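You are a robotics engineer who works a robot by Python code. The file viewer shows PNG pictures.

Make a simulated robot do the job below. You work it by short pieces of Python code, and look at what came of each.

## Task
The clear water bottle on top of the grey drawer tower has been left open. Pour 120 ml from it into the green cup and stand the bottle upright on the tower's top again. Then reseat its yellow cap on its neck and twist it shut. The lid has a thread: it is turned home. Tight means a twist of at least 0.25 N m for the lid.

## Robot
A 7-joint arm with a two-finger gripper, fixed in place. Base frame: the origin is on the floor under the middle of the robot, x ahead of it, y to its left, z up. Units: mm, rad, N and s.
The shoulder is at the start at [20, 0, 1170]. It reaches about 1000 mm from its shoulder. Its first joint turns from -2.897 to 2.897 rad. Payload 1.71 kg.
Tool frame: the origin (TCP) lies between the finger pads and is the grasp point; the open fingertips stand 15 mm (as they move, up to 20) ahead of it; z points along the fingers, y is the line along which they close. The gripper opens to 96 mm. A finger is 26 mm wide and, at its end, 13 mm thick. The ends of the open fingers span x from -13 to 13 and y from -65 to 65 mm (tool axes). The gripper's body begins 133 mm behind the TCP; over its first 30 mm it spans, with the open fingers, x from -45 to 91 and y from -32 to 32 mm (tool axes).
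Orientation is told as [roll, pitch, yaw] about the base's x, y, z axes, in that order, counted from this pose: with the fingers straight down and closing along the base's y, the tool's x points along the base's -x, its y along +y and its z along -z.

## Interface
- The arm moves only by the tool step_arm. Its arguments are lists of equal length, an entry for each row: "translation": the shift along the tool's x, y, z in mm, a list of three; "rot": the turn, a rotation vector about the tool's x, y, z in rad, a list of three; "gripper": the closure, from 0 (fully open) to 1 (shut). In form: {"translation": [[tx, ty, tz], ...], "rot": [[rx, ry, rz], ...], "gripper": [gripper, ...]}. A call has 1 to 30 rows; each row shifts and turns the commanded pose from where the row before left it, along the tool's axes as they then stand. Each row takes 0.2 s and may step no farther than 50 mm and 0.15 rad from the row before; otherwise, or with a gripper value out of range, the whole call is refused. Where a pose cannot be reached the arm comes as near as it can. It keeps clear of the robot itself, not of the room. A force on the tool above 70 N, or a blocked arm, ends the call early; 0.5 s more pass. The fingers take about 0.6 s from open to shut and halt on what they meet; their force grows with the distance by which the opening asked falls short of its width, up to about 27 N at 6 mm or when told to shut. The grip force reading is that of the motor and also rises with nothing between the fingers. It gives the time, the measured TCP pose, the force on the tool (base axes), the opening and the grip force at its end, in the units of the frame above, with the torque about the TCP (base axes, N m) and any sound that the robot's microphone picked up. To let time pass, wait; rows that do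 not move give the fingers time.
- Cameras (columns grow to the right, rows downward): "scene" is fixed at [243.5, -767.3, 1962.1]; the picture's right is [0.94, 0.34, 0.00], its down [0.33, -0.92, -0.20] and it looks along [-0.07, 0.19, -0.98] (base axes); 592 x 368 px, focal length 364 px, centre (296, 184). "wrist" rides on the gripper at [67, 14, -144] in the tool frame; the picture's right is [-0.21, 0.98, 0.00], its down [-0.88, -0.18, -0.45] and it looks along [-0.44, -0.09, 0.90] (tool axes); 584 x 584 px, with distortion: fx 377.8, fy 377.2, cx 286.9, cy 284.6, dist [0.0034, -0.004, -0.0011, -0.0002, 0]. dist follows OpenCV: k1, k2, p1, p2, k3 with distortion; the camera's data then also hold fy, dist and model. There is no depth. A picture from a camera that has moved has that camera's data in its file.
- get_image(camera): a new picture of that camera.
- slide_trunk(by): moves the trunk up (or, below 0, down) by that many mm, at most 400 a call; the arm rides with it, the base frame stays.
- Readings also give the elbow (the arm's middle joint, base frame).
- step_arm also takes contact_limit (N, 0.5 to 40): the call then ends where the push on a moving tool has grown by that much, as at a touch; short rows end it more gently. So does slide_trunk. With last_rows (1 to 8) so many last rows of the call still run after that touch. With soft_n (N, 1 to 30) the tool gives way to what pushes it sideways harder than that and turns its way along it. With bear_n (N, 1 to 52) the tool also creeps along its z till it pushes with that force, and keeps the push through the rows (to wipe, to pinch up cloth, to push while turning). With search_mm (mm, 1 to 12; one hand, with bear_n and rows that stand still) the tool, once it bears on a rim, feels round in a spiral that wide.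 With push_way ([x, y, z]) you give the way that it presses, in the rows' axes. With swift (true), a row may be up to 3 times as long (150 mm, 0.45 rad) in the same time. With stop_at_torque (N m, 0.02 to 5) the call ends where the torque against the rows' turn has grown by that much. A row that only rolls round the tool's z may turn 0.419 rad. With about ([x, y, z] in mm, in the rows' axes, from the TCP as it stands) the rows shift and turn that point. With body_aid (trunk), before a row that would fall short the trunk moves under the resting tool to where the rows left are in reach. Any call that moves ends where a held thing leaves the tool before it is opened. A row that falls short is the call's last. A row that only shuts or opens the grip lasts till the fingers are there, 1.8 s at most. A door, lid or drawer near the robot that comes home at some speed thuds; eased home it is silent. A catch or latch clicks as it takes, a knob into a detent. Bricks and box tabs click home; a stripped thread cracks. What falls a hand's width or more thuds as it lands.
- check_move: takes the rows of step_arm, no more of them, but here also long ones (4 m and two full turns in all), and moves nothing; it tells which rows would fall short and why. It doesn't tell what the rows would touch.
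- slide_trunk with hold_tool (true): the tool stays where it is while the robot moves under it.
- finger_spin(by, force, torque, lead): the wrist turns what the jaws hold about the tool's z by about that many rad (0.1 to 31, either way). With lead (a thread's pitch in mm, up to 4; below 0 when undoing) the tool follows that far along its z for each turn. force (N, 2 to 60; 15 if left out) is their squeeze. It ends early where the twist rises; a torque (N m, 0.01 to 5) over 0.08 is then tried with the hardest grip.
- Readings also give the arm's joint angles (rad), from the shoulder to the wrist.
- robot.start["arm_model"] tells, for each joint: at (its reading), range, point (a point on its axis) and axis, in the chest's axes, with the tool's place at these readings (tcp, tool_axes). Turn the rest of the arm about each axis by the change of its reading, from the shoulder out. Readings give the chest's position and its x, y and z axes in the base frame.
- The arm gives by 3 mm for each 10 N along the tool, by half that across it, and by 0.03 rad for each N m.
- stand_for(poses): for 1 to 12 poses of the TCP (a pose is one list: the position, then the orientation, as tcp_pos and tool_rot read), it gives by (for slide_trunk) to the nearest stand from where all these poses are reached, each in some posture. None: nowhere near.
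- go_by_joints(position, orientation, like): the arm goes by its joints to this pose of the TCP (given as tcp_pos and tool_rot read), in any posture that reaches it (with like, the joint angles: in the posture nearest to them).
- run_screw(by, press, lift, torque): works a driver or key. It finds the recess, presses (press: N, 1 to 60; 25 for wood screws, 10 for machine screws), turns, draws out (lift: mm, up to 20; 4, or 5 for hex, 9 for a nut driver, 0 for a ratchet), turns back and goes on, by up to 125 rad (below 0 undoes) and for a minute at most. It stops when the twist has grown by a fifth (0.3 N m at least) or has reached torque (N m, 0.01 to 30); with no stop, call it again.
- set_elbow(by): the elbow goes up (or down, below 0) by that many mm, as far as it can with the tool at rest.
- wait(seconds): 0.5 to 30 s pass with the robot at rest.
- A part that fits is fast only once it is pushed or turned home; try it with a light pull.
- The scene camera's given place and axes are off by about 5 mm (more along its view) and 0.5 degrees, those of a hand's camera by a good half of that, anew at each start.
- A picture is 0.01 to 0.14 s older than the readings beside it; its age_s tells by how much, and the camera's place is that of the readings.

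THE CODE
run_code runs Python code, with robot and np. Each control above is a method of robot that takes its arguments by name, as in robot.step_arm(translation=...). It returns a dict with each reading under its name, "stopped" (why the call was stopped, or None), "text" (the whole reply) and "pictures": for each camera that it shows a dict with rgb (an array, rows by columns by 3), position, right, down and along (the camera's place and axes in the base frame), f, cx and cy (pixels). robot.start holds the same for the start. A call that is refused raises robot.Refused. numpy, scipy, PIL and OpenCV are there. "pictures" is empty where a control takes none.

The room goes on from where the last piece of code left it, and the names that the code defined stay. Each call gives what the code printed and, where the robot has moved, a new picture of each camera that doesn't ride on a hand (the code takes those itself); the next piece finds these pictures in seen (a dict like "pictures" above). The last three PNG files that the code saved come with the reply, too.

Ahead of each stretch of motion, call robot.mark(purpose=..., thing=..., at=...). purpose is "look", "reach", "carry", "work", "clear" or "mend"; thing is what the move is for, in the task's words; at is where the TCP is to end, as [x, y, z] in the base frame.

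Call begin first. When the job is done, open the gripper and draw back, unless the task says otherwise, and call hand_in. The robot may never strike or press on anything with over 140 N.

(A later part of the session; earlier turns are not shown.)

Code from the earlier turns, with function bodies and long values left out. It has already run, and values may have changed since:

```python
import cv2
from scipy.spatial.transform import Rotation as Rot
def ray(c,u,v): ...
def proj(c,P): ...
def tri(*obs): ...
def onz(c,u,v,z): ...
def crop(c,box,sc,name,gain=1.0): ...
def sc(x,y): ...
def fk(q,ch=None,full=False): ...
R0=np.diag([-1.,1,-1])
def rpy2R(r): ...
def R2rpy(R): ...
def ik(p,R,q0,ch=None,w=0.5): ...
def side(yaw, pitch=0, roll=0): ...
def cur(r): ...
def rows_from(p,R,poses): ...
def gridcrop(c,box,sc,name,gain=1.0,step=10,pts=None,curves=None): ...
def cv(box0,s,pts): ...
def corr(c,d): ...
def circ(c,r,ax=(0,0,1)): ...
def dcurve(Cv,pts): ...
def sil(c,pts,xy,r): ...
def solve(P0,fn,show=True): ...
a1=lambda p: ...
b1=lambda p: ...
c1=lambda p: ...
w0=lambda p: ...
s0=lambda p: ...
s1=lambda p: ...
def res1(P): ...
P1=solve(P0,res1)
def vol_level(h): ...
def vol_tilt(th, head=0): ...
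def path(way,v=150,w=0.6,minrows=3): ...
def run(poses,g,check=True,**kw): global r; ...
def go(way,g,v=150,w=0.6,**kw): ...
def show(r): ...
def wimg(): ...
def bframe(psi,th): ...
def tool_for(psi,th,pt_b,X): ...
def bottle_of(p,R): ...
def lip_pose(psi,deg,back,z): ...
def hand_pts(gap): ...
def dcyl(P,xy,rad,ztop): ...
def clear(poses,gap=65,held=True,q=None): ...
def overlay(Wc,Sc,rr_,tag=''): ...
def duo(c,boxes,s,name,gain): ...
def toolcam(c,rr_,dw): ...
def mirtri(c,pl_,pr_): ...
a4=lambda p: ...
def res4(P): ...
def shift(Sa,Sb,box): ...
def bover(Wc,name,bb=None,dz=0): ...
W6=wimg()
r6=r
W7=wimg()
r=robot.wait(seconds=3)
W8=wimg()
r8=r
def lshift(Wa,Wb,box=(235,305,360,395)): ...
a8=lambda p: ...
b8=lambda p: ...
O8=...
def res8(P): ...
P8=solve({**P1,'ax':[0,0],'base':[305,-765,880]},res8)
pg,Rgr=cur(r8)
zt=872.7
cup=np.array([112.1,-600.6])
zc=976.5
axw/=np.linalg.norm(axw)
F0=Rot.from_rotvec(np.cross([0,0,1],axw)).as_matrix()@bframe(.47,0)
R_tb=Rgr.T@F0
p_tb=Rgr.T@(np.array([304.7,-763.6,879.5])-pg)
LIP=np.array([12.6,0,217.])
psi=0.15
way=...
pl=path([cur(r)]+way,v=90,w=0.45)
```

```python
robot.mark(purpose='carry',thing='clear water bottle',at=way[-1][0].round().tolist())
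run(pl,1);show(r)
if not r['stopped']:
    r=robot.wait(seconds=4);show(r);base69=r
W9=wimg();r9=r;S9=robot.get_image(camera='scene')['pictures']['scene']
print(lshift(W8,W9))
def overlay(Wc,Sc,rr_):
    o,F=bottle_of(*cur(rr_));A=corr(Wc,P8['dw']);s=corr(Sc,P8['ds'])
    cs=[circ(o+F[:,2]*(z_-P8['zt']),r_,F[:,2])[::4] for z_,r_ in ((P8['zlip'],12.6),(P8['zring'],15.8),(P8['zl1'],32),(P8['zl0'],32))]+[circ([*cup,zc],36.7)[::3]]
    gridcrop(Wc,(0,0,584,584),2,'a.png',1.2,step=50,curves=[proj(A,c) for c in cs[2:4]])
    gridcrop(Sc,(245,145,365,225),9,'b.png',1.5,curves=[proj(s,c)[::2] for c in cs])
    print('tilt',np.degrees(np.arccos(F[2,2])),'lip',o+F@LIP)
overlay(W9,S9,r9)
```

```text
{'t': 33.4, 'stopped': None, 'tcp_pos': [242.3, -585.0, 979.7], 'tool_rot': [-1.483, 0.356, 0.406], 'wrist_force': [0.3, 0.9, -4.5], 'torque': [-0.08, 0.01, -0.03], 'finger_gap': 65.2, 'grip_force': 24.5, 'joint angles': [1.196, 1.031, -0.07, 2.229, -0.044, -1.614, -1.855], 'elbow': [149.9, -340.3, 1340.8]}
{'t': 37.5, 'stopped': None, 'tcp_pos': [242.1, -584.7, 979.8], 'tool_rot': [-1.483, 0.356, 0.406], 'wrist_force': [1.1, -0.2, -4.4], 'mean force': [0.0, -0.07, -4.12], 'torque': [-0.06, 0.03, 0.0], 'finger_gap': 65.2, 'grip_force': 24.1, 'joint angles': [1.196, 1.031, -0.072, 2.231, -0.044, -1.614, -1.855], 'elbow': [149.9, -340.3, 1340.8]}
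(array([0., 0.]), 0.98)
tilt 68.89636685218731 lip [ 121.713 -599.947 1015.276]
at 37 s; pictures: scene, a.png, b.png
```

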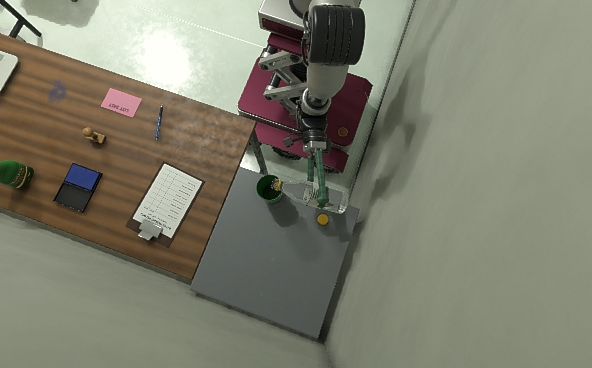

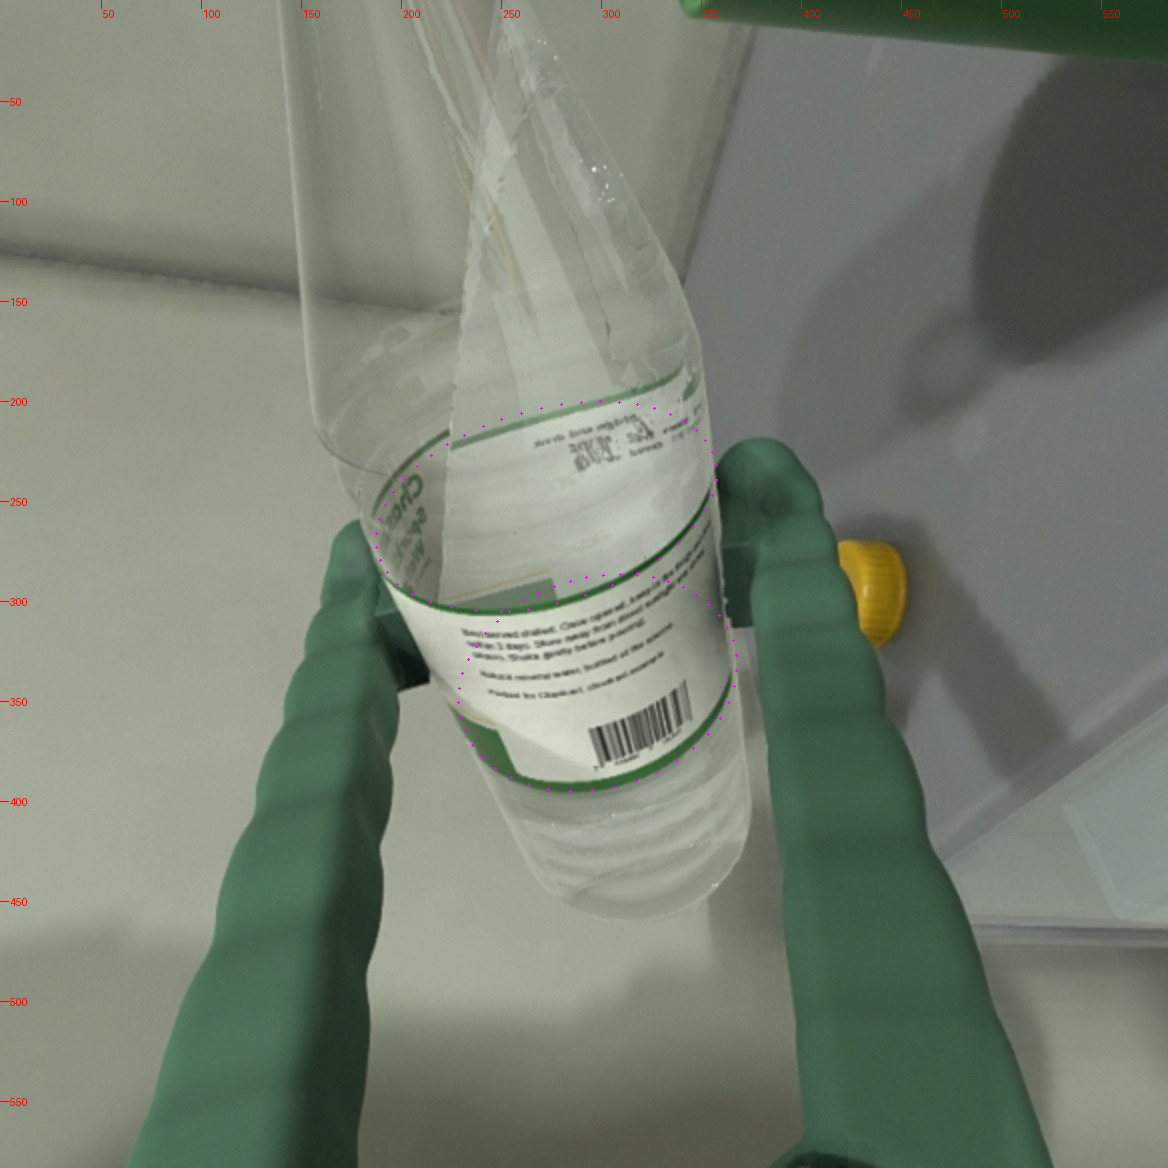

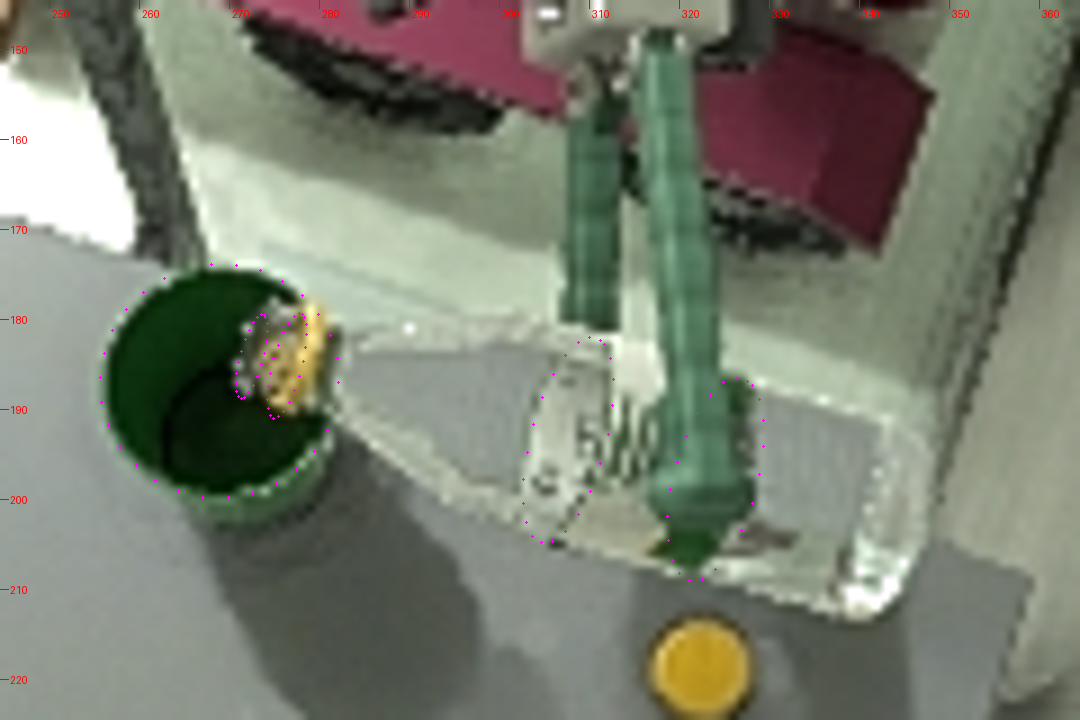

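```python
PZ=np.array([1,3,8,134,143,151,188,195,217.]);PR=np.array([24,28,30.8,31.0,29.5,27.3,13.3,11.4,10.9])
zz=np.linspace(1,217,865);rr=np.interp(zz,PZ,PR);dz=zz[1]-zz[0]
def vol_plane(n,c):
    # liquid where n.X<=c in the bottle frame
    nh=max(np.hypot(n[0],n[1]),1e-6);t=np.clip((zz*n[2]-c)/nh/rr,-1,1)
    return float((rr**2*(np.arccos(t)-t*np.sqrt(1-t*t))).sum()*dz/1000)
# bottle pose in the camera frame straight from the fit
Bo8=np.array(P8['base']);ax8=np.array([P8['ax'][0]*1e-3,P8['ax'][1]*1e-3,1]);ax8/=np.linalg.norm(ax8)
F8=Rot.from_rotvec(np.cross([0,0,1],ax8)).as_matrix()@bframe(.47,0)
A8=corr(W8,P8['dw']);CB=dict(A8);CB['position']=F8.T@(A8['position']-Bo8)
for k in ('right','down','along'): CB[k]=F8.T@A8[k]
Rtb8=cur(r8)[1].T@F8
print('camera in bottle frame',CB['position'])
def wline(n,c,hs):
    r_=np.interp(hs,PZ,PR);nh=np.hypot(n[0],n[1]);e=np.array([n[0],n[1]])/nh;f=np.array([-e[1],e[0]])
    if f@CB['position'][:2]<0:f=-f
    s=(c-hs*n[2])/nh;ok=abs(s)<r_*0.97;w=np.sqrt(np.maximum(r_**2-s*s,0))
    return np.c_[s[:,None]*e+w[:,None]*f,hs][ok],np.c_[s[:,None]*e-w[:,None]*f,hs][ok]
from scipy.ndimage import map_coordinates
def measure(Wc,rr_,name=None):
    n=(cur(rr_)[1]@Rtb8).T@np.array([0,0,1.])
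    g=cv2.GaussianBlur(cv2.cvtColor(Wc['rgb'],cv2.COLOR_RGB2GRAY).astype(np.float32),(0,0),0.9)
    gx=cv2.Sobel(g,cv2.CV_32F,1,0,ksize=3)
    hs=np.linspace(119,172,80);out=[]
    for c in np.arange(217*n[2]-35,217*n[2]+2,0.05):
        X,_=wline(n,c,hs)
        if len(X)<40: continue
        uv=proj(CB,X);ok=uv[:,1]>2;v=map_coordinates(gx,[uv[ok,1],uv[ok,0]],order=1)
        out.append((c,np.mean(np.clip(v,-30,30)),vol_plane(n,c)))
    out=np.array(out);i=np.argmax(out[:,1]*(out[:,2]>200)*(out[:,2]<470));c=out[i,0]
    lipc=217*n[2]-10.9*np.hypot(n[0],n[1])
    if name:
        X,Y=wline(n,c,np.linspace(112,180,30));gridcrop(Wc,(130,0,380,320),3,name,1.25,step=50,curves=[proj(CB,X)])
    return dict(tilt=round(np.degrees(np.arccos(n[2])),2),V=round(out[i,2],1),head=round(c-lipc,2),score=round(out[i,1],1))
print('upright',vol_plane(np.array([0,0,1.]),P8['zw']-P8['zt']))
print(measure(W9,r9,'a.png'))
gridcrop(W9,(130,0,380,320),3,'b.png',1.25,step=50)
```

```text
camera in bottle frame [  16.436 -117.209  190.161]
upright 424.94593335876226
{'tilt': np.float64(68.71), 'V': np.float64(421.6), 'head': np.float64(-11.59), 'score': np.float64(25.5)}
at 37 s; pictures: a.png, b.png
```

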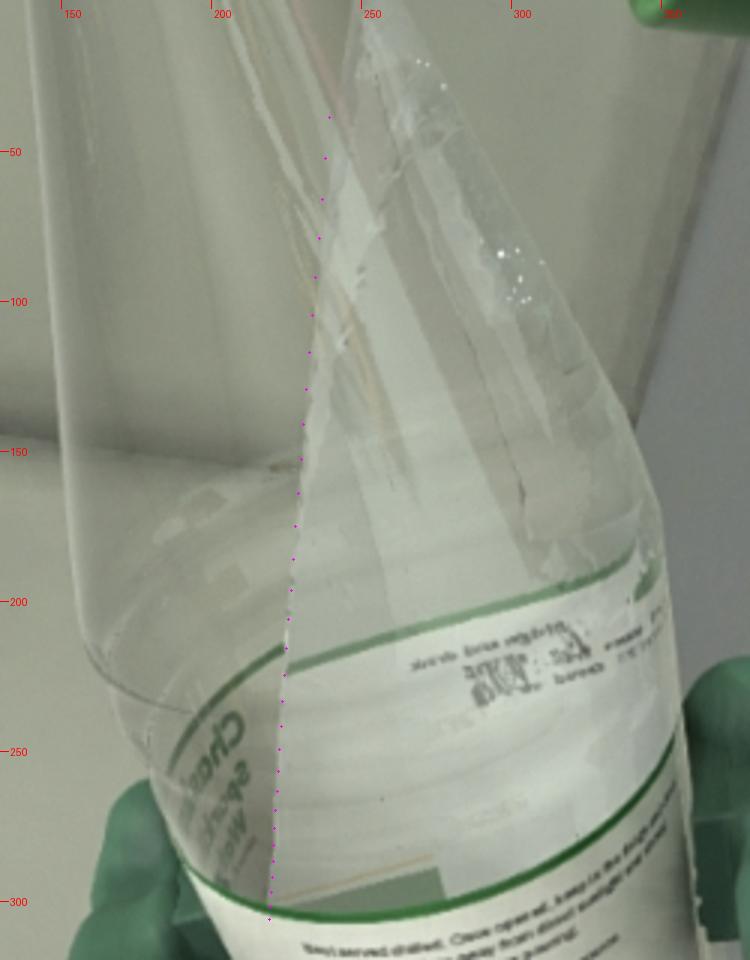

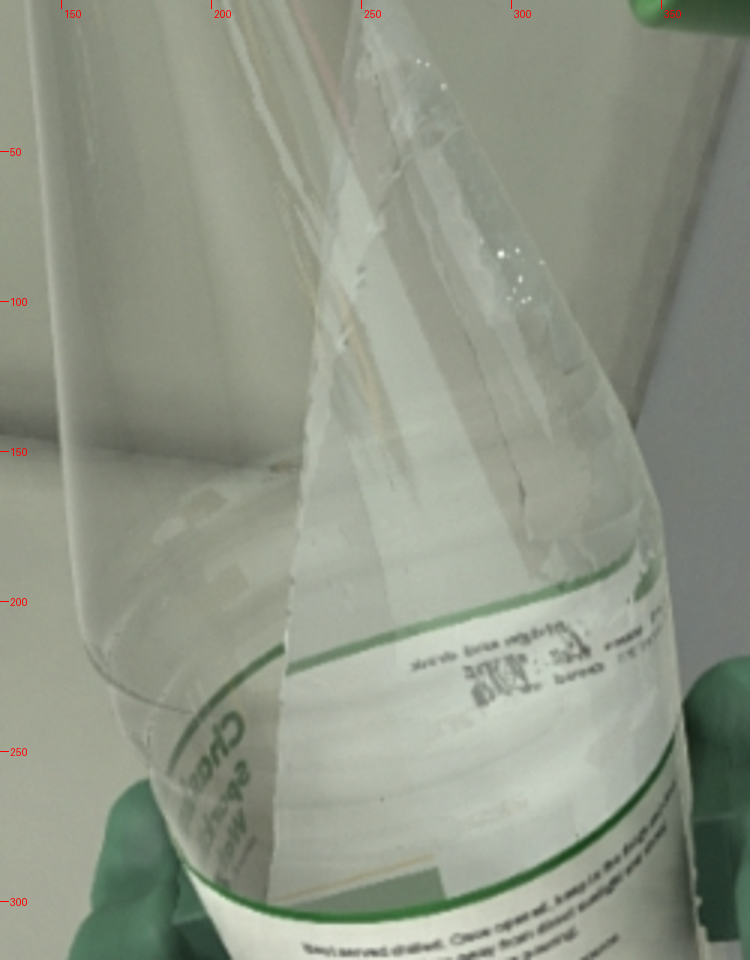

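```python
VS=423.
def pour_pose(d): return lip_pose(psi,d,np.interp(d,[69,77],[10,8]),np.interp(d,[69,76,84],[1014,1002,997]))
degs=[69.8,71.2,72.8,74.3,75.6,76.7,77.6,78.4,79.1,79.7,80.2,80.6,80.9,81,81,81,81,81]
robot.mark(purpose='work',thing='pour water from the bottle into the green cup',at=pour_pose(82.8)[0].round().tolist())
run([pour_pose(d) for d in degs],1);show(r)
log=[]
Wp=wimg();m=measure(Wp,r);print(r['t'],m,VS-m['V']);log.append((r['t'],m))
r=robot.wait(seconds=1.5);show(r)
Wp=wimg();Sp=robot.get_image(camera='scene')['pictures']['scene'];m=measure(Wp,r,'a.png');print(r['t'],m,VS-m['V']);log.append((r['t'],m))
gridcrop(Sp,(245,145,365,225),9,'b.png',1.5);print(lshift(W8,Wp))
```

```text
{'t': 41.1, 'stopped': None, 'tcp_pos': [244.9, -583.9, 989.6], 'tool_rot': [-1.533, 0.147, 0.384], 'wrist_force': [-0.1, 0.9, -3.1], 'mean force': [0.22, 0.09, -4.02], 'torque': [-0.03, 0.01, 0.03], 'finger_gap': 65.2, 'grip_force': 23.4, 'joint angles': [1.257, 1.037, 0.005, 2.227, -0.061, -1.662, -1.716], 'elbow': [130.7, -347.3, 1340.9]}
41.1 {'tilt': np.float64(81.0), 'V': np.float64(398.9), 'head': np.float64(5.77), 'score': np.float64(19.6)} 24.100000000000023
{'t': 43.1, 'stopped': None, 'tcp_pos': [244.8, -583.9, 989.6], 'tool_rot': [-1.533, 0.147, 0.384], 'wrist_force': [-0.4, -0.1, -4.1], 'mean force': [0.26, -0.04, -3.87], 'torque': [-0.02, 0.02, -0.01], 'finger_gap': 65.2, 'grip_force': 24.1, 'joint angles': [1.257, 1.037, 0.005, 2.227, -0.061, -1.662, -1.716], 'elbow': [130.7, -347.3, 1340.9]}
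43.1 {'tilt': np.float64(81.0), 'V': np.float64(384.6), 'head': np.float64(4.27), 'score': np.float64(24.6)} 38.39999999999998
(array([0., 0.]), 0.97)
at 43 s; pictures: scene, a.png, b.png
```

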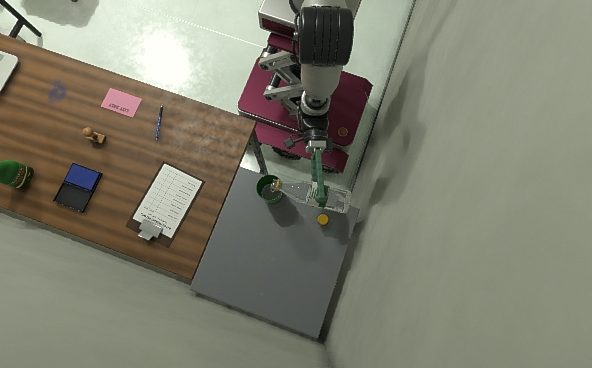

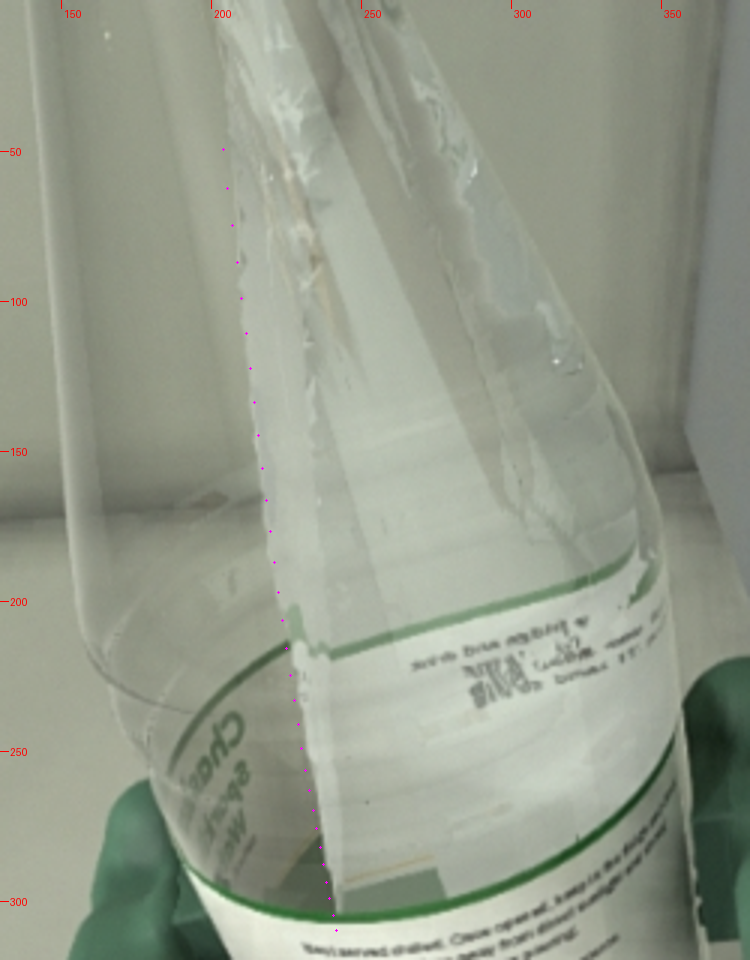

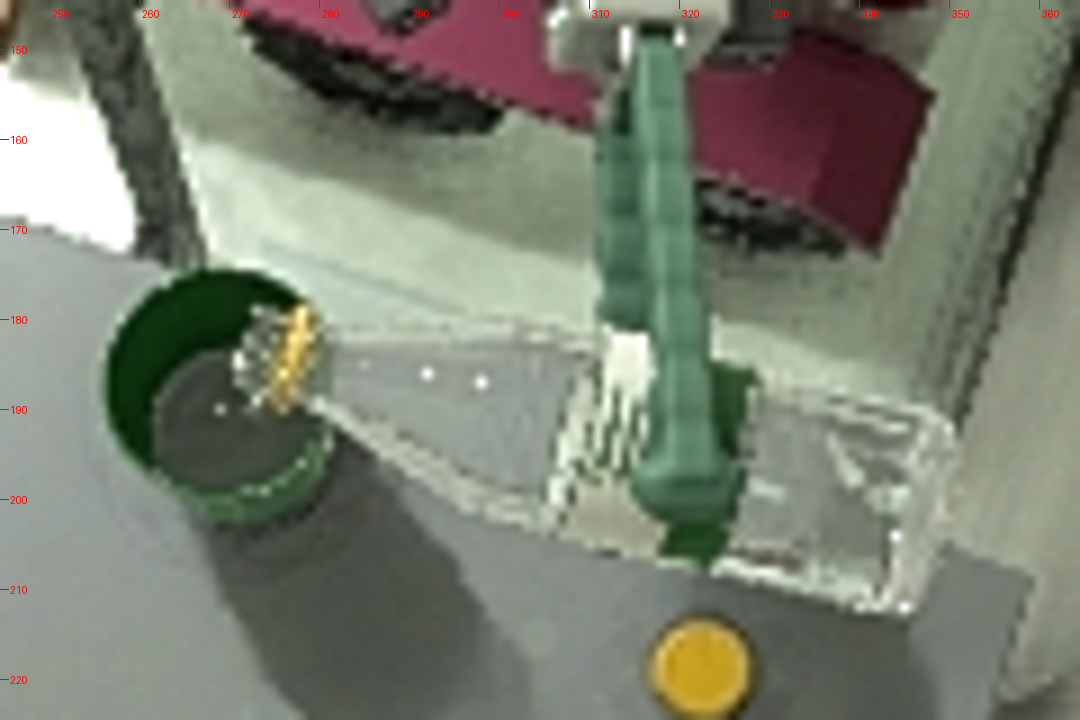

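```python
def measure(Wc,rr_,name=None,lo=200,hi=470):
    n=(cur(rr_)[1]@Rtb8).T@np.array([0,0,1.])
    g=cv2.GaussianBlur(cv2.cvtColor(Wc['rgb'],cv2.COLOR_RGB2GRAY).astype(np.float32),(0,0),0.9)
    gx=cv2.Sobel(g,cv2.CV_32F,1,0,ksize=3)
    hs=np.linspace(119,168,60);out=[]
    cs=np.arange(217*n[2]-60,217*n[2]+6,2.);Vs=[vol_plane(n,c) for c in cs]
    for c in np.arange(np.interp(lo,Vs,cs),np.interp(hi,Vs,cs),0.08):
        X,_=wline(n,c,hs)
        if len(X)<25: continue
        Q=X-CB['position'];z_=Q@CB['along'];u=Q@CB['right']/z_*CB['f']+CB['cx'];v_=Q@CB['down']/z_*CB['fy']+CB['cy']
        out.append((c,np.mean(np.clip(map_coordinates(gx,[v_,u],order=1),-30,30))))
    out=np.array(out);i=np.argmax(out[:,1]);c=out[i,0]
    if name:
        X,Y=wline(n,c,np.linspace(112,180,30));gridcrop(Wc,(130,0,380,320),3,name,1.25,step=50,curves=[proj(CB,X)])
    return dict(tilt=round(float(np.degrees(np.arccos(n[2]))),2),V=round(vol_plane(n,c),1),head=round(float(c-217*n[2]+10.9*np.hypot(n[0],n[1])),2),score=round(float(out[i,1]),1))
TARGET=VS-122
run([pour_pose(d) for d in (81.3,81.8,82.3,82.8,83.2,83.6,83.9,84.2,84.4,84.6,84.7)],1,check=False)
frames=[];Vp=385
for k in range(22):
    Wp=wimg();m=measure(Wp,r,lo=Vp-(70 if k==0 else 25),hi=Vp+4);Vp=m['V'];frames.append((Wp,r,m));print(r['t'],m,round(VS-Vp,1))
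    q=0.28*max(m['head'],0)**2
    if Vp-q*1.0<=TARGET or r['stopped']: break
    r=robot.wait(seconds=0.5)
run([pour_pose(d) for d in (83.2,80.5,77.5,74.5,72,70.2,69.2,69)],1,check=False);show(r)
r=robot.wait(seconds=4);show(r)
W10=wimg();r10=r;S10=robot.get_image(camera='scene')['pictures']['scene']
print(measure(W10,r,'a.png',lo=240,hi=380));measure(frames[-1][0],frames[-1][1],'c.png',lo=Vp-5,hi=Vp+5)
gridcrop(S10,(245,145,365,225),9,'b.png',1.5);print(lshift(W8,W10))
```

```text
48.8 {'tilt': 84.39, 'V': 341.1, 'head': 6.99, 'score': 26.1} 81.9
49.6 {'tilt': 84.14, 'V': 331.8, 'head': 5.61, 'score': 28.0} 91.2
50.3 {'tilt': 84.14, 'V': 328.6, 'head': 5.31, 'score': 29.8} 94.4
51.0 {'tilt': 84.14, 'V': 319.3, 'head': 4.46, 'score': 29.3} 103.7
51.7 {'tilt': 84.14, 'V': 317.0, 'head': 4.25, 'score': 30.0} 106.0
52.5 {'tilt': 84.14, 'V': 306.0, 'head': 3.24, 'score': 27.8} 117.0
53.2 {'tilt': 84.14, 'V': 301.1, 'head': 2.8, 'score': 28.0} 121.9
{'t': 55.2, 'stopped': None, 'tcp_pos': [243.6, -585.3, 978.7], 'tool_rot': [-1.487, 0.348, 0.398], 'wrist_force': [-0.2, 0.4, -3.6], 'torque': [-0.03, 0.07, 0.03], 'finger_gap': 65.2, 'grip_force': 23.3, 'joint angles': [1.197, 1.037, -0.059, 2.224, -0.028, -1.618, -1.857], 'elbow': [153.3, -345.1, 1341.1]}
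{'t': 59.2, 'stopped': None, 'tcp_pos': [243.7, -585.5, 978.4], 'tool_rot': [-1.488, 0.349, 0.396], 'wrist_force': [-0.3, -0.5, -3.7], 'mean force': [0.16, 0.06, -2.89], 'torque': [-0.03, 0.04, 0.02], 'finger_gap': 65.2, 'grip_force': 24.0, 'joint angles': [1.196, 1.038, -0.059, 2.224, -0.028, -1.618, -1.857], 'elbow': [153.0, -341.6, 1342.8]}
{'tilt': 69.17, 'V': 312.4, 'head': -28.19, 'score': 23.4}
(array([ 0. , -0.2]), 0.97)
at 59 s; pictures: scene, a.png, c.png, b.png
```

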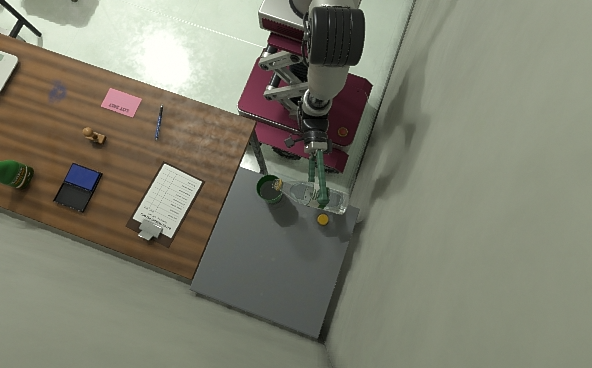

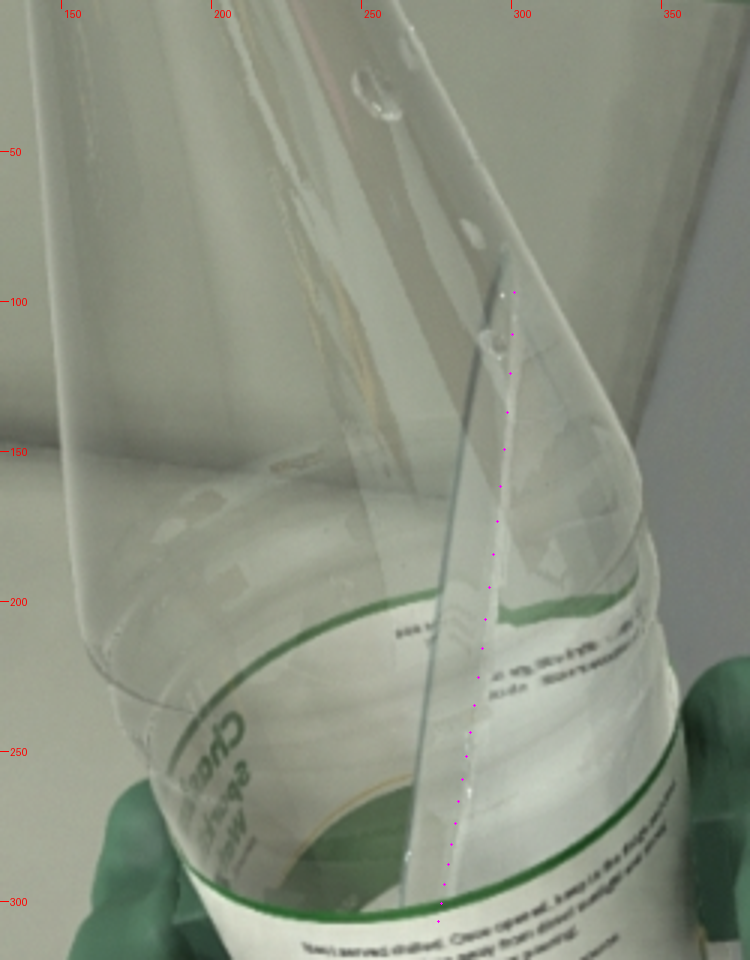

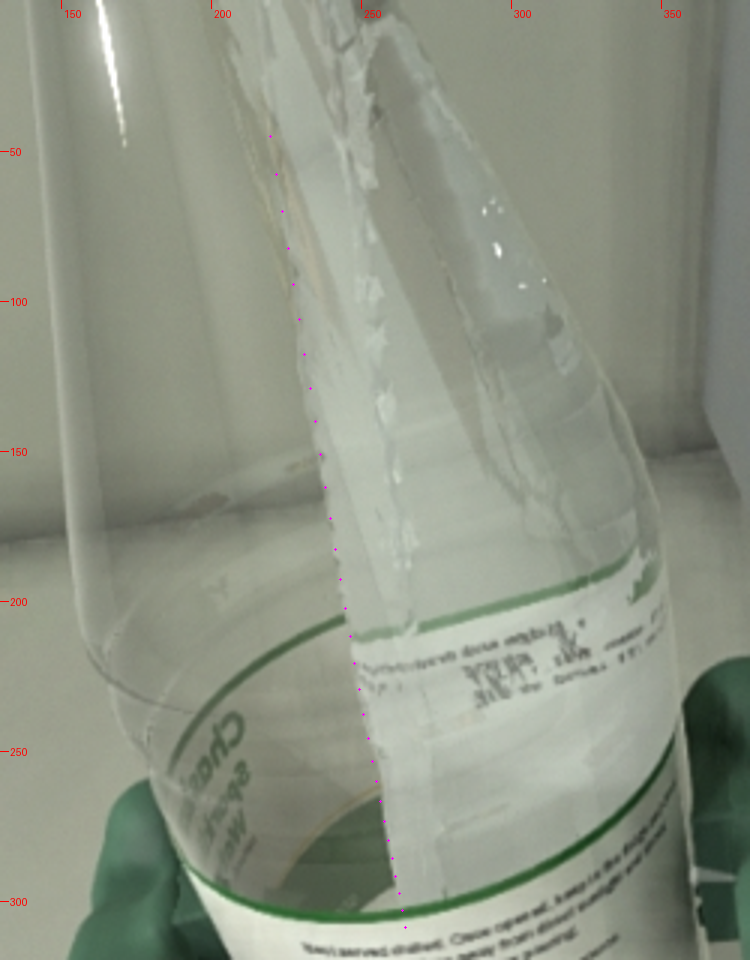

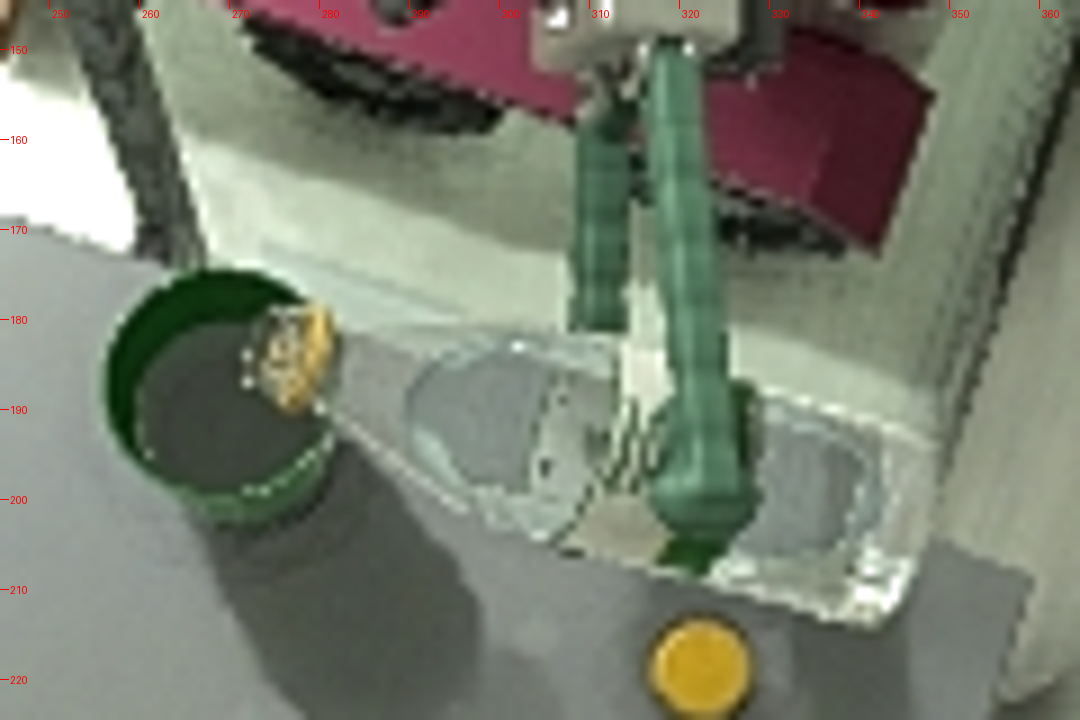

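```python
n=(cur(r10)[1]@Rtb8).T@np.array([0,0,1.])
cs=np.arange(217*n[2]-60,217*n[2]+6,1.);Vs=[vol_plane(n,c) for c in cs]
c3=lambda p:cv((130,0),3,p)
near=c3([(517,330),(507,500),(498,610),(478,750),(457,890)]);far=c3([(487,315),(466,420),(440,590),(420,740),(402,895)])
for V in (285,290,295,300,305,310):
    X,Y=wline(n,np.interp(V,Vs,cs),np.linspace(60,180,200))
    print(V,dcurve(proj(CB,X),near).round(1),dcurve(proj(CB,Y),far).round(1))
X,Y=wline(n,np.interp(300,Vs,cs),np.linspace(112,180,25))
gridcrop(W10,(240,70,330,310),5,'a.png',1.25,step=20,curves=[proj(CB,X),proj(CB,Y)])
s=corr(S10,P8['ds'])
def cupr(h): return 27.6+(36.9-27.6)*h/104-1.6
def cupv(h):
    hh=np.linspace(4,h,200);return np.trapezoid(np.pi*cupr(hh)**2,hh)/1000
wl=cv((245,145),9,[(135,415),(148,370),(180,338),(230,322),(145,455)])
for h in range(36,64,4): print(h,round(cupv(h)),dcurve(proj(s,circ([*P8['cup'],zt+h],cupr(h))),wl).round(2))
```

```text
285 [ -9.9 -10.3  -9.2  -8.9  -7.3] [-10.5  -8.2  -6.3  -4.9  -3.3]
290 [-8.1 -8.1 -7.  -6.7 -5.3] [-8.2 -6.3 -4.7 -3.5 -2.1]
295 [-6.2 -5.8 -4.7 -4.5 -3.2] [-5.9 -4.4 -3.1 -2.1 -0.9]
300 [-4.1 -3.5 -2.4 -2.3 -1.1] [-3.7 -2.5 -1.5 -0.7  0.4]
305 [-2.  -1.1 -0.  -0.   1.1] [-1.4 -0.6  0.1  0.8  1.7]
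310 [0.2 1.3 2.4 2.3 3.3] [0.8 1.3 1.7 2.2 3. ]
36 78 [0.97 1.17 1.18 1.26 0.52]
40 89 [0.71 0.81 0.77 0.85 0.38]
44 100 [0.46 0.44 0.35 0.44 0.25]
48 111 [ 0.21  0.08 -0.07  0.02  0.12]
52 123 [-0.04 -0.28 -0.49 -0.4  -0.  ]
56 135 [-0.28 -0.64 -0.92 -0.81 -0.12]
60 147 [-0.52 -1.   -1.34 -1.24 -0.22]
at 59 s; pictures: a.png
```

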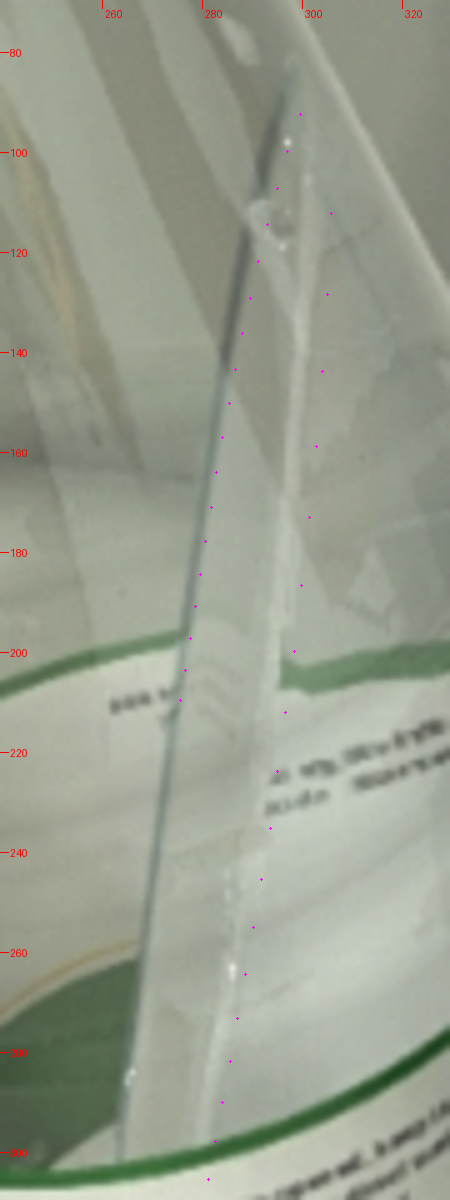

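```python
p6,R6=cur(r6)
def stand_pose(xy,yaw,dz=0):
    Rz=Rot.from_rotvec([0,0,yaw-.47]).as_matrix();R_=Rz@R6
    c=R_@(p_tb+91*R_tb[:,2]);return np.array([xy[0]-c[0],xy[1]-c[1],p6[2]+dz]),R_
PB=np.array([212,-692.]);yw=0.1
wayb=[lip_pose(.15,50,38,1078),tool_for(.12,np.radians(17),[0,0,110],[236,-650,1030]),stand_pose(PB,yw,24),stand_pose(PB,yw,4)]
pl=path([cur(r)]+wayb,v=100,w=0.5);print(len(pl));clear(pl)
ps,Rs_=stand_pose(PB,yw)
for gap in (82,96):
    print(gap,[round(dcyl(hand_pts(gap)@Rs_.T+ps-Rs_[:,2]*d+[0,0,u],cup,37,zc),1) for d,u in ((0,0),(20,10),(40,22),(60,36),(80,50))])
T,Ro=rows_from(*cur(r),pl);print(robot.check_move(translation=T,rot=Ro,gripper=[1]*len(T))['text'])
```

```text
19
[ 245. -585.  981.] tilt 68 hand-cup 63 bot-cup 23 bot-cap 49 bot z 46 xmax 341 [ 1.18  1.03 -0.07  2.23 -0.02 -1.61 -1.89] [ 156. -340. 1345.]
[ 246. -584.  985.] tilt 66 hand-cup 64 bot-cup 30 bot-cap 50 bot z 47 xmax 343 [ 1.17  1.01 -0.08  2.24 -0.01 -1.59 -1.92] [ 160. -335. 1351.]
[ 248. -584.  991.] tilt 63 hand-cup 64 bot-cup 39 bot-cap 52 bot z 49 xmax 344 [ 1.15  0.99 -0.1   2.25  0.   -1.56 -1.95] [ 165. -328. 1359.]
[ 250. -583.  996.] tilt 59 hand-cup 64 bot-cup 48 bot-cap 52 bot z 51 xmax 345 [ 1.12  0.97 -0.11  2.26  0.02 -1.53 -2.  ] [ 170. -321. 1368.]
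[ 252. -583. 1002.] tilt 55 hand-cup 63 bot-cup 56 bot-cap 51 bot z 52 xmax 345 [ 1.09  0.94 -0.13  2.26  0.04 -1.49 -2.06] [ 176. -312. 1377.]
[ 252. -583. 1005.] tilt 50 hand-cup 61 bot-cup 61 bot-cap 48 bot z 51 xmax 343 [ 1.07  0.92 -0.16  2.27  0.06 -1.46 -2.12] [ 182. -305. 1383.]
[ 252. -586. 1007.] tilt 45 hand-cup 59 bot-cup 65 bot-cap 42 bot z 48 xmax 340 [ 1.04  0.91 -0.18  2.26  0.08 -1.42 -2.19] [ 189. -298. 1388.]
[ 251. -594. 1008.] tilt 40 hand-cup 56 bot-cup 68 bot-cap 35 bot z 46 xmax 335 [ 1.01  0.9  -0.21  2.24  0.1  -1.36 -2.26] [ 195. -292. 1390.]
[ 249. -606. 1009.] tilt 34 hand-cup 53 bot-cup 71 bot-cap 31 bot z 45 xmax 328 [ 0.98  0.9  -0.25  2.21  0.12 -1.31 -2.34] [ 201. -288. 1391.]
[ 247. -621. 1010.] tilt 29 hand-cup 53 bot-cup 72 bot-cap 30 bot z 43 xmax 320 [ 0.96  0.91 -0.28  2.17  0.14 -1.24 -2.41] [ 206. -285. 1390.]
[ 244. -636. 1011.] tilt 24 hand-cup 52 bot-cup 74 bot-cap 33 bot z 43 xmax 311 [ 0.94  0.91 -0.32  2.12  0.16 -1.18 -2.49] [ 212. -283. 1388.]
[ 241. -650. 1011.] tilt 18 hand-cup 49 bot-cup 75 bot-cap 37 bot z 43 xmax 301 [ 0.92  0.92 -0.35  2.08  0.18 -1.13 -2.56] [ 218. -281. 1385.]
[ 235. -663. 1010.] tilt 13 hand-cup 46 bot-cup 73 bot-cap 38 bot z 42 xmax 290 [ 0.9   0.94 -0.39  2.04  0.19 -1.08 -2.63] [ 224. -281. 1380.]
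[ 224. -679. 1004.] tilt 7 hand-cup 39 bot-cup 69 bot-cap 37 bot z 38 xmax 278 [ 0.89  0.97 -0.44  2.    0.21 -1.03 -2.71] [ 230. -284. 1370.]
[ 215. -690.  997.] tilt 2 hand-cup 33 bot-cup 66 bot-cap 46 bot z 32 xmax 268 [ 0.88  1.   -0.47  1.96  0.22 -1.   -2.76] [ 235. -288. 1359.]
[ 211. -695.  990.] tilt 1 hand-cup 27 bot-cup 65 bot-cap 52 bot z 25 xmax 263 [ 0.88  1.03 -0.48  1.94  0.23 -0.99 -2.78] [ 237. -291. 1350.]
[ 210. -696.  982.] tilt 1 hand-cup 22 bot-cup 65 bot-cap 51 bot z 18 xmax 263 [ 0.88  1.05 -0.48  1.93  0.23 -1.   -2.78] [ 239. -294. 1343.]
[ 210. -696.  973.] tilt 1 hand-cup 17 bot-cup 65 bot-cap 51 bot z 9 xmax 263 [ 0.89  1.07 -0.47  1.92  0.24 -1.01 -2.78] [ 240. -297. 1336.]
[ 210. -696.  967.] tilt 1 hand-cup 15 bot-cup 65 bot-cap 51 bot z 3 xmax 263 [ 0.89  1.08 -0.47  1.92  0.24 -1.01 -2.78] [ 241. -299. 1331.]
82 [np.float64(12.7), np.float64(11.2), np.float64(17.7), np.float64(29.1), np.float64(42.1)]
96 [np.float64(10.6), np.float64(8.4), np.float64(16.0), np.float64(27.9), np.float64(41.0)]
every row is in reach
at 59 s; pictures: scene
```

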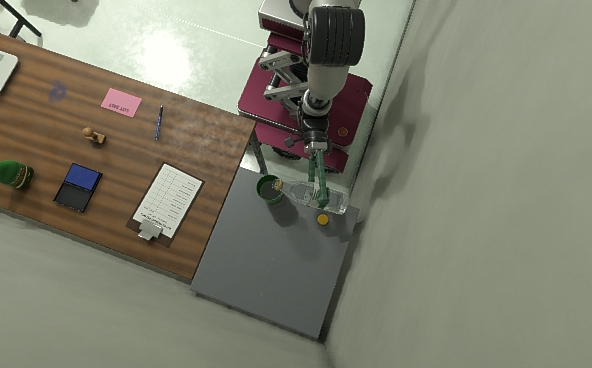

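```python
yw=0.07
wayb=[lip_pose(.15,50,38,1078),tool_for(.1,np.radians(17),[0,0,110],[236,-650,1030]),stand_pose(PB,yw,24),stand_pose(PB,yw,5)]
ps,Rs_=stand_pose(PB,yw)
robot.mark(purpose='carry',thing='clear water bottle',at=ps.round().tolist())
go(wayb,1,v=100,w=0.5);show(r)
if not r['stopped']:
    run([(ps+[0,0,d],Rs_) for d in (3.5,2,1,0,-1,-2,-3)],1,contact_limit=3);show(r)
W11=wimg();r11=r;print(lshift(W8,W11))
A=corr(W11,P8['dw'])
gridcrop(W11,(130,100,400,480),3,'a.png',1.25,step=20)
```

```text
{'t': 63.5, 'stopped': None, 'tcp_pos': [210.8, -696.0, 969.8], 'tool_rot': [0.01, 1.319, 1.648], 'wrist_force': [-0.2, -0.5, -3.6], 'torque': [0.02, 0.01, -0.01], 'finger_gap': 65.2, 'grip_force': 23.7, 'joint angles': [0.763, 1.131, -0.621, 1.913, 0.274, -0.951, -2.625], 'elbow': [278.7, -274.1, 1312.8]}
{'t': 65.1, 'stopped': "stopped in row 6: the force on the tool changed by as much as was asked; the commanded pose now lies on the row's line, as far along as the tool got", 'tcp_pos': [211.8, -694.5, 963.9], 'tool_rot': [0.006, 1.32, 1.647], 'wrist_force': [-0.7, -0.6, -1.0], 'torque': [-0.08, 0.01, 0.0], 'finger_gap': 65.2, 'grip_force': 24.4, 'joint angles': [0.761, 1.143, -0.621, 1.911, 0.281, -0.958, -2.621], 'elbow': [282.2, -277.6, 1312.0]}
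(array([ 0. , -0.2]), 0.97)
at 65 s; pictures: scene, a.png
```

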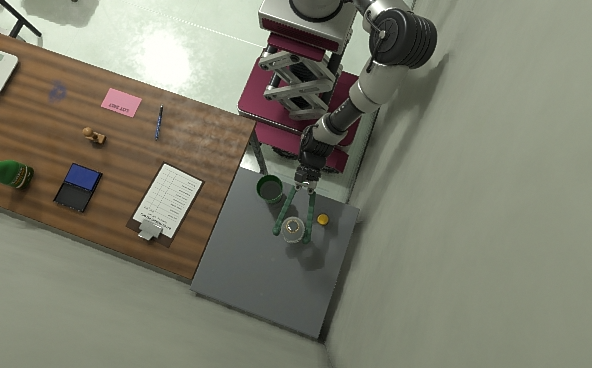

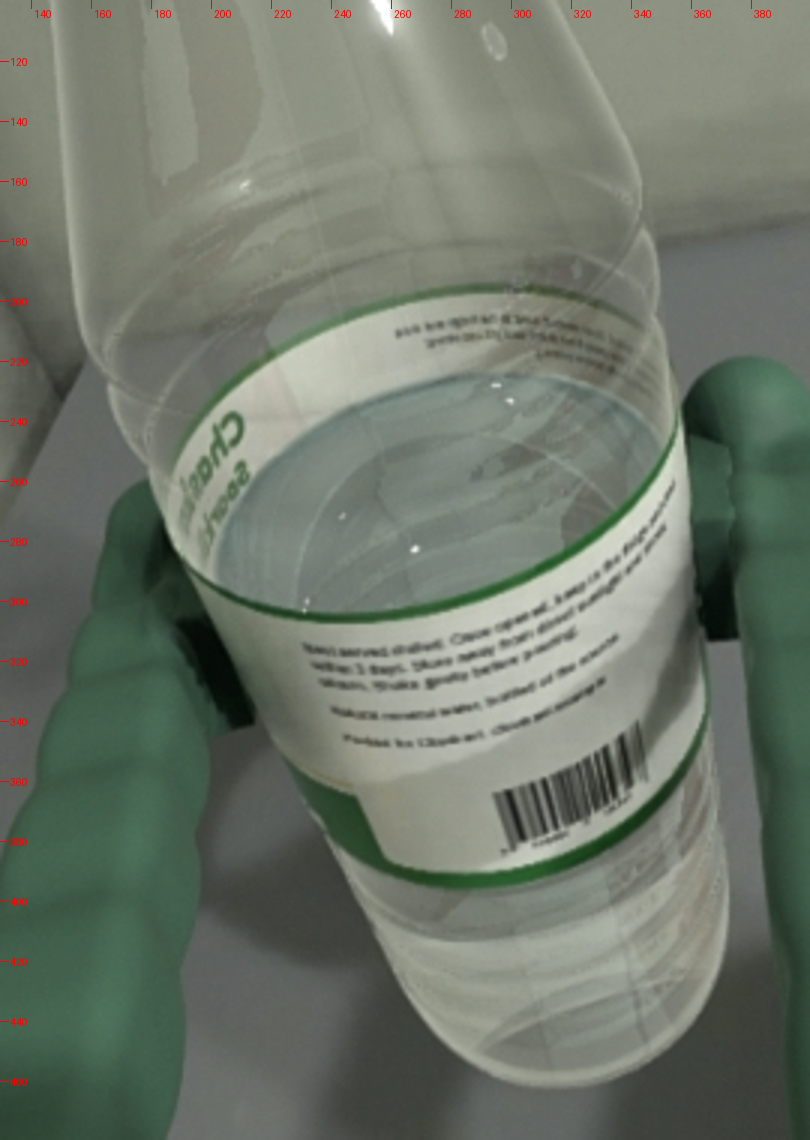

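```python
c11=lambda p:cv((130,100),3,p)
wat=c11([(216,565),(225,515),(262,462),(330,417),(410,388),(500,373),(570,376),(630,398),(660,430)])
lab=c11([(190,430),(240,372),(320,321),(400,295),(480,283),(560,286)])
n=(cur(r11)[1]@Rtb8).T@np.array([0,0,1.]);print(n)
def f(P): return dict(w=dcurve(proj(CB,circ([0,0,P['h']],P['r'],n)),wat),l=dcurve(proj(CB,circ([0,0,P['hl']],P8['rb'])),lab))
Pw=solve(dict(h=103,r=30.5,hl=116),f)
h0=P8['zw']-P8['zt'];print('h0',h0,'label top',P8['zl1']-P8['zt'])
for rfix in (30.3,30.8):
    Pq=solve(dict(h=103),lambda P:dict(w=dcurve(proj(CB,circ([0,0,P['h']],rfix,n)),wat)),False)
    print(rfix,Pq['h'],vol_plane(np.array([0,0,1.]),h0)-vol_plane(np.array([0,0,1.]),Pq['h']))
# the first level from the same hand pose
n8=(cur(r8)[1]@Rtb8).T@np.array([0,0,1.])
solve(dict(h=143,r=29.5),lambda P:dict(w=dcurve(proj(CB,circ([0,0,P['h']],P['r'],n8)),O8['water'])))
```

```text
[ 0.007 -0.023  1.   ]
h 103.9 +- 0.4
r 30.4 +- 0.4
hl 117.9 +- 0.2
{'w': 1.18, 'l': 1.44}
h0 144.14767242887285 label top 115.98589801635705
30.3 104.0182280594793 118.9788977616899
30.8 103.54187002316584 120.48377971099887
h 144.2 +- 0.1
r 29.3 +- 0.1
{'w': 0.94}
at 65 s; pictures: none, as the robot has not moved
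```

```python
ps,Rs_=cur(r)
o,F=bottle_of(ps,Rs_);PBm=(o+91*F[:,2])[:2];print('bottle',PBm)
back=ps-Rs_[:,2]*78+[0,0,48]
def down(yaw): return Rot.from_rotvec([0,0,yaw]).as_matrix()@R0
capxy=np.array([284.4,-622.3])
def dbot(H,xy):
    rad=np.interp(H[:,2]-zt,[0,135,195,198,217],[32.3,32.3,13,17,14]);a=np.maximum(np.hypot(H[:,0]-xy[0],H[:,1]-xy[1])-rad,0);return np.hypot(a,np.maximum(H[:,2]-zt-217,0)).min()
UP=125;ch2=np.array(r['chest position'])+[0,0,UP];OFF=np.array([-17,0,3])
qb,e=ik(back+OFF,Rs_,np.array(r['joint angles']));print(back,qb,e)
for zz_ in (1000,1060,1120):
    tgt=np.array([*capxy,zz_]);qt,e=ik(tgt+OFF,down(-.3),np.array([1.1,1.1,-0.1,1.0,0.05,1.0,-0.95]),ch2);print(zz_,qt,e)
    for s_ in np.linspace(0,1,11):
        a,M,pts,_=fk(qb+(qt-qb)*s_,ch2,True);a=a-OFF;H=hand_pts(84)@M.T+a
        print('  ',a.round(),'bottle %.0f cup %.0f xmax %.0f'%(dbot(H,PBm),dcyl(H,cup,37,zc),H[:,0].max()),pts[3].round())
```

```text
bottle [ 213.569 -690.777]
[ 206.514 -619.125 1031.257] [ 0.64   0.939 -0.67   2.206  0.259 -1.032 -2.65 ] 0.0003889196997928491
1000 [ 1.154  1.123 -0.082  1.106  0.093  0.916 -0.946] 0.00035019706243293963
   [ 206. -618. 1156.] bottle 75 cup 162 xmax 268 [ 281. -223. 1509.]
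   [ 215. -635. 1114.] bottle 44 cup 111 xmax 277 [ 274. -238. 1501.]
   [ 225. -647. 1075.] bottle 26 cup 72 xmax 286 [ 266. -252. 1494.]
   [ 236. -654. 1042.] bottle 8 cup 57 xmax 294 [ 257. -266. 1486.]
   [ 248. -656. 1015.] bottle 5 cup 55 xmax 305 [ 247. -279. 1479.]
   [ 259. -655.  995.] bottle 17 cup 67 xmax 318 [ 236. -292. 1471.]
   [ 269. -651.  981.] bottle 30 cup 84 xmax 328 [ 225. -305. 1464.]
   [ 278. -645.  975.] bottle 30 cup 101 xmax 337 [ 213. -316. 1457.]
   [ 283. -638.  977.] bottle 27 cup 118 xmax 340 [ 199. -327. 1449.]
   [ 286. -630.  985.] bottle 20 cup 130 xmax 342 [ 186. -338. 1442.]
   [ 284. -622. 1000.] bottle 11 cup 122 xmax 339 [ 171. -348. 1435.]
1060 [ 1.151  1.032 -0.089  1.109  0.09   1.004 -0.945] 0.000283589136780506
   [ 206. -618. 1156.] bottle 75 cup 162 xmax 268 [ 281. -223. 1509.]
   [ 215. -636. 1117.] bottle 45 cup 114 xmax 277 [ 273. -236. 1504.]
   [ 226. -648. 1083.] bottle 27 cup 78 xmax 287 [ 263. -249. 1500.]
   [ 238. -655. 1054.] bottle 11 cup 64 xmax 295 [ 253. -262. 1496.]
   [ 250. -657. 1033.] bottle 4 cup 64 xmax 307 [ 243. -274. 1492.]
   [ 262. -656. 1018.] bottle 17 cup 72 xmax 320 [ 232. -285. 1488.]
   [ 272. -652. 1012.] bottle 35 cup 88 xmax 330 [ 220. -296. 1484.]
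   [ 281. -647. 1013.] bottle 34 cup 105 xmax 338 [ 207. -307. 1480.]
   [ 286. -639. 1021.] bottle 31 cup 122 xmax 341 [ 194. -317. 1476.]
   [ 287. -631. 1037.] bottle 26 cup 136 xmax 342 [ 180. -326. 1472.]
   [ 284. -622. 1060.] bottle 21 cup 137 xmax 339 [ 166. -334. 1469.]
1120 [ 1.149  0.957 -0.095  1.078  0.087  1.11  -0.942] 0.00016713600550047767
   [ 206. -618. 1156.] bottle 75 cup 162 xmax 268 [ 281. -223. 1509.]
   [ 216. -637. 1120.] bottle 43 cup 116 xmax 278 [ 271. -235. 1507.]
   [ 228. -650. 1089.] bottle 25 cup 85 xmax 288 [ 261. -247. 1505.]
   [ 241. -657. 1065.] bottle 10 cup 73 xmax 298 [ 250. -259. 1504.]
   [ 254. -660. 1049.] bottle 5 cup 75 xmax 310 [ 239. -269. 1502.]
   [ 267. -660. 1041.] bottle 15 cup 83 xmax 324 [ 227. -279. 1501.]
   [ 278. -656. 1041.] bottle 34 cup 98 xmax 333 [ 215. -289. 1500.]
   [ 286. -651. 1050.] bottle 51 cup 116 xmax 341 [ 202. -298. 1499.]
   [ 290. -643. 1066.] bottle 48 cup 137 xmax 343 [ 189. -306. 1498.]
   [ 290. -633. 1090.] bottle 39 cup 160 xmax 344 [ 175. -314. 1497.]
   [ 284. -622. 1120.] bottle 31 cup 173 xmax 339 [ 161. -321. 1496.]
at 65 s; pictures: none, as the robot has not moved
```

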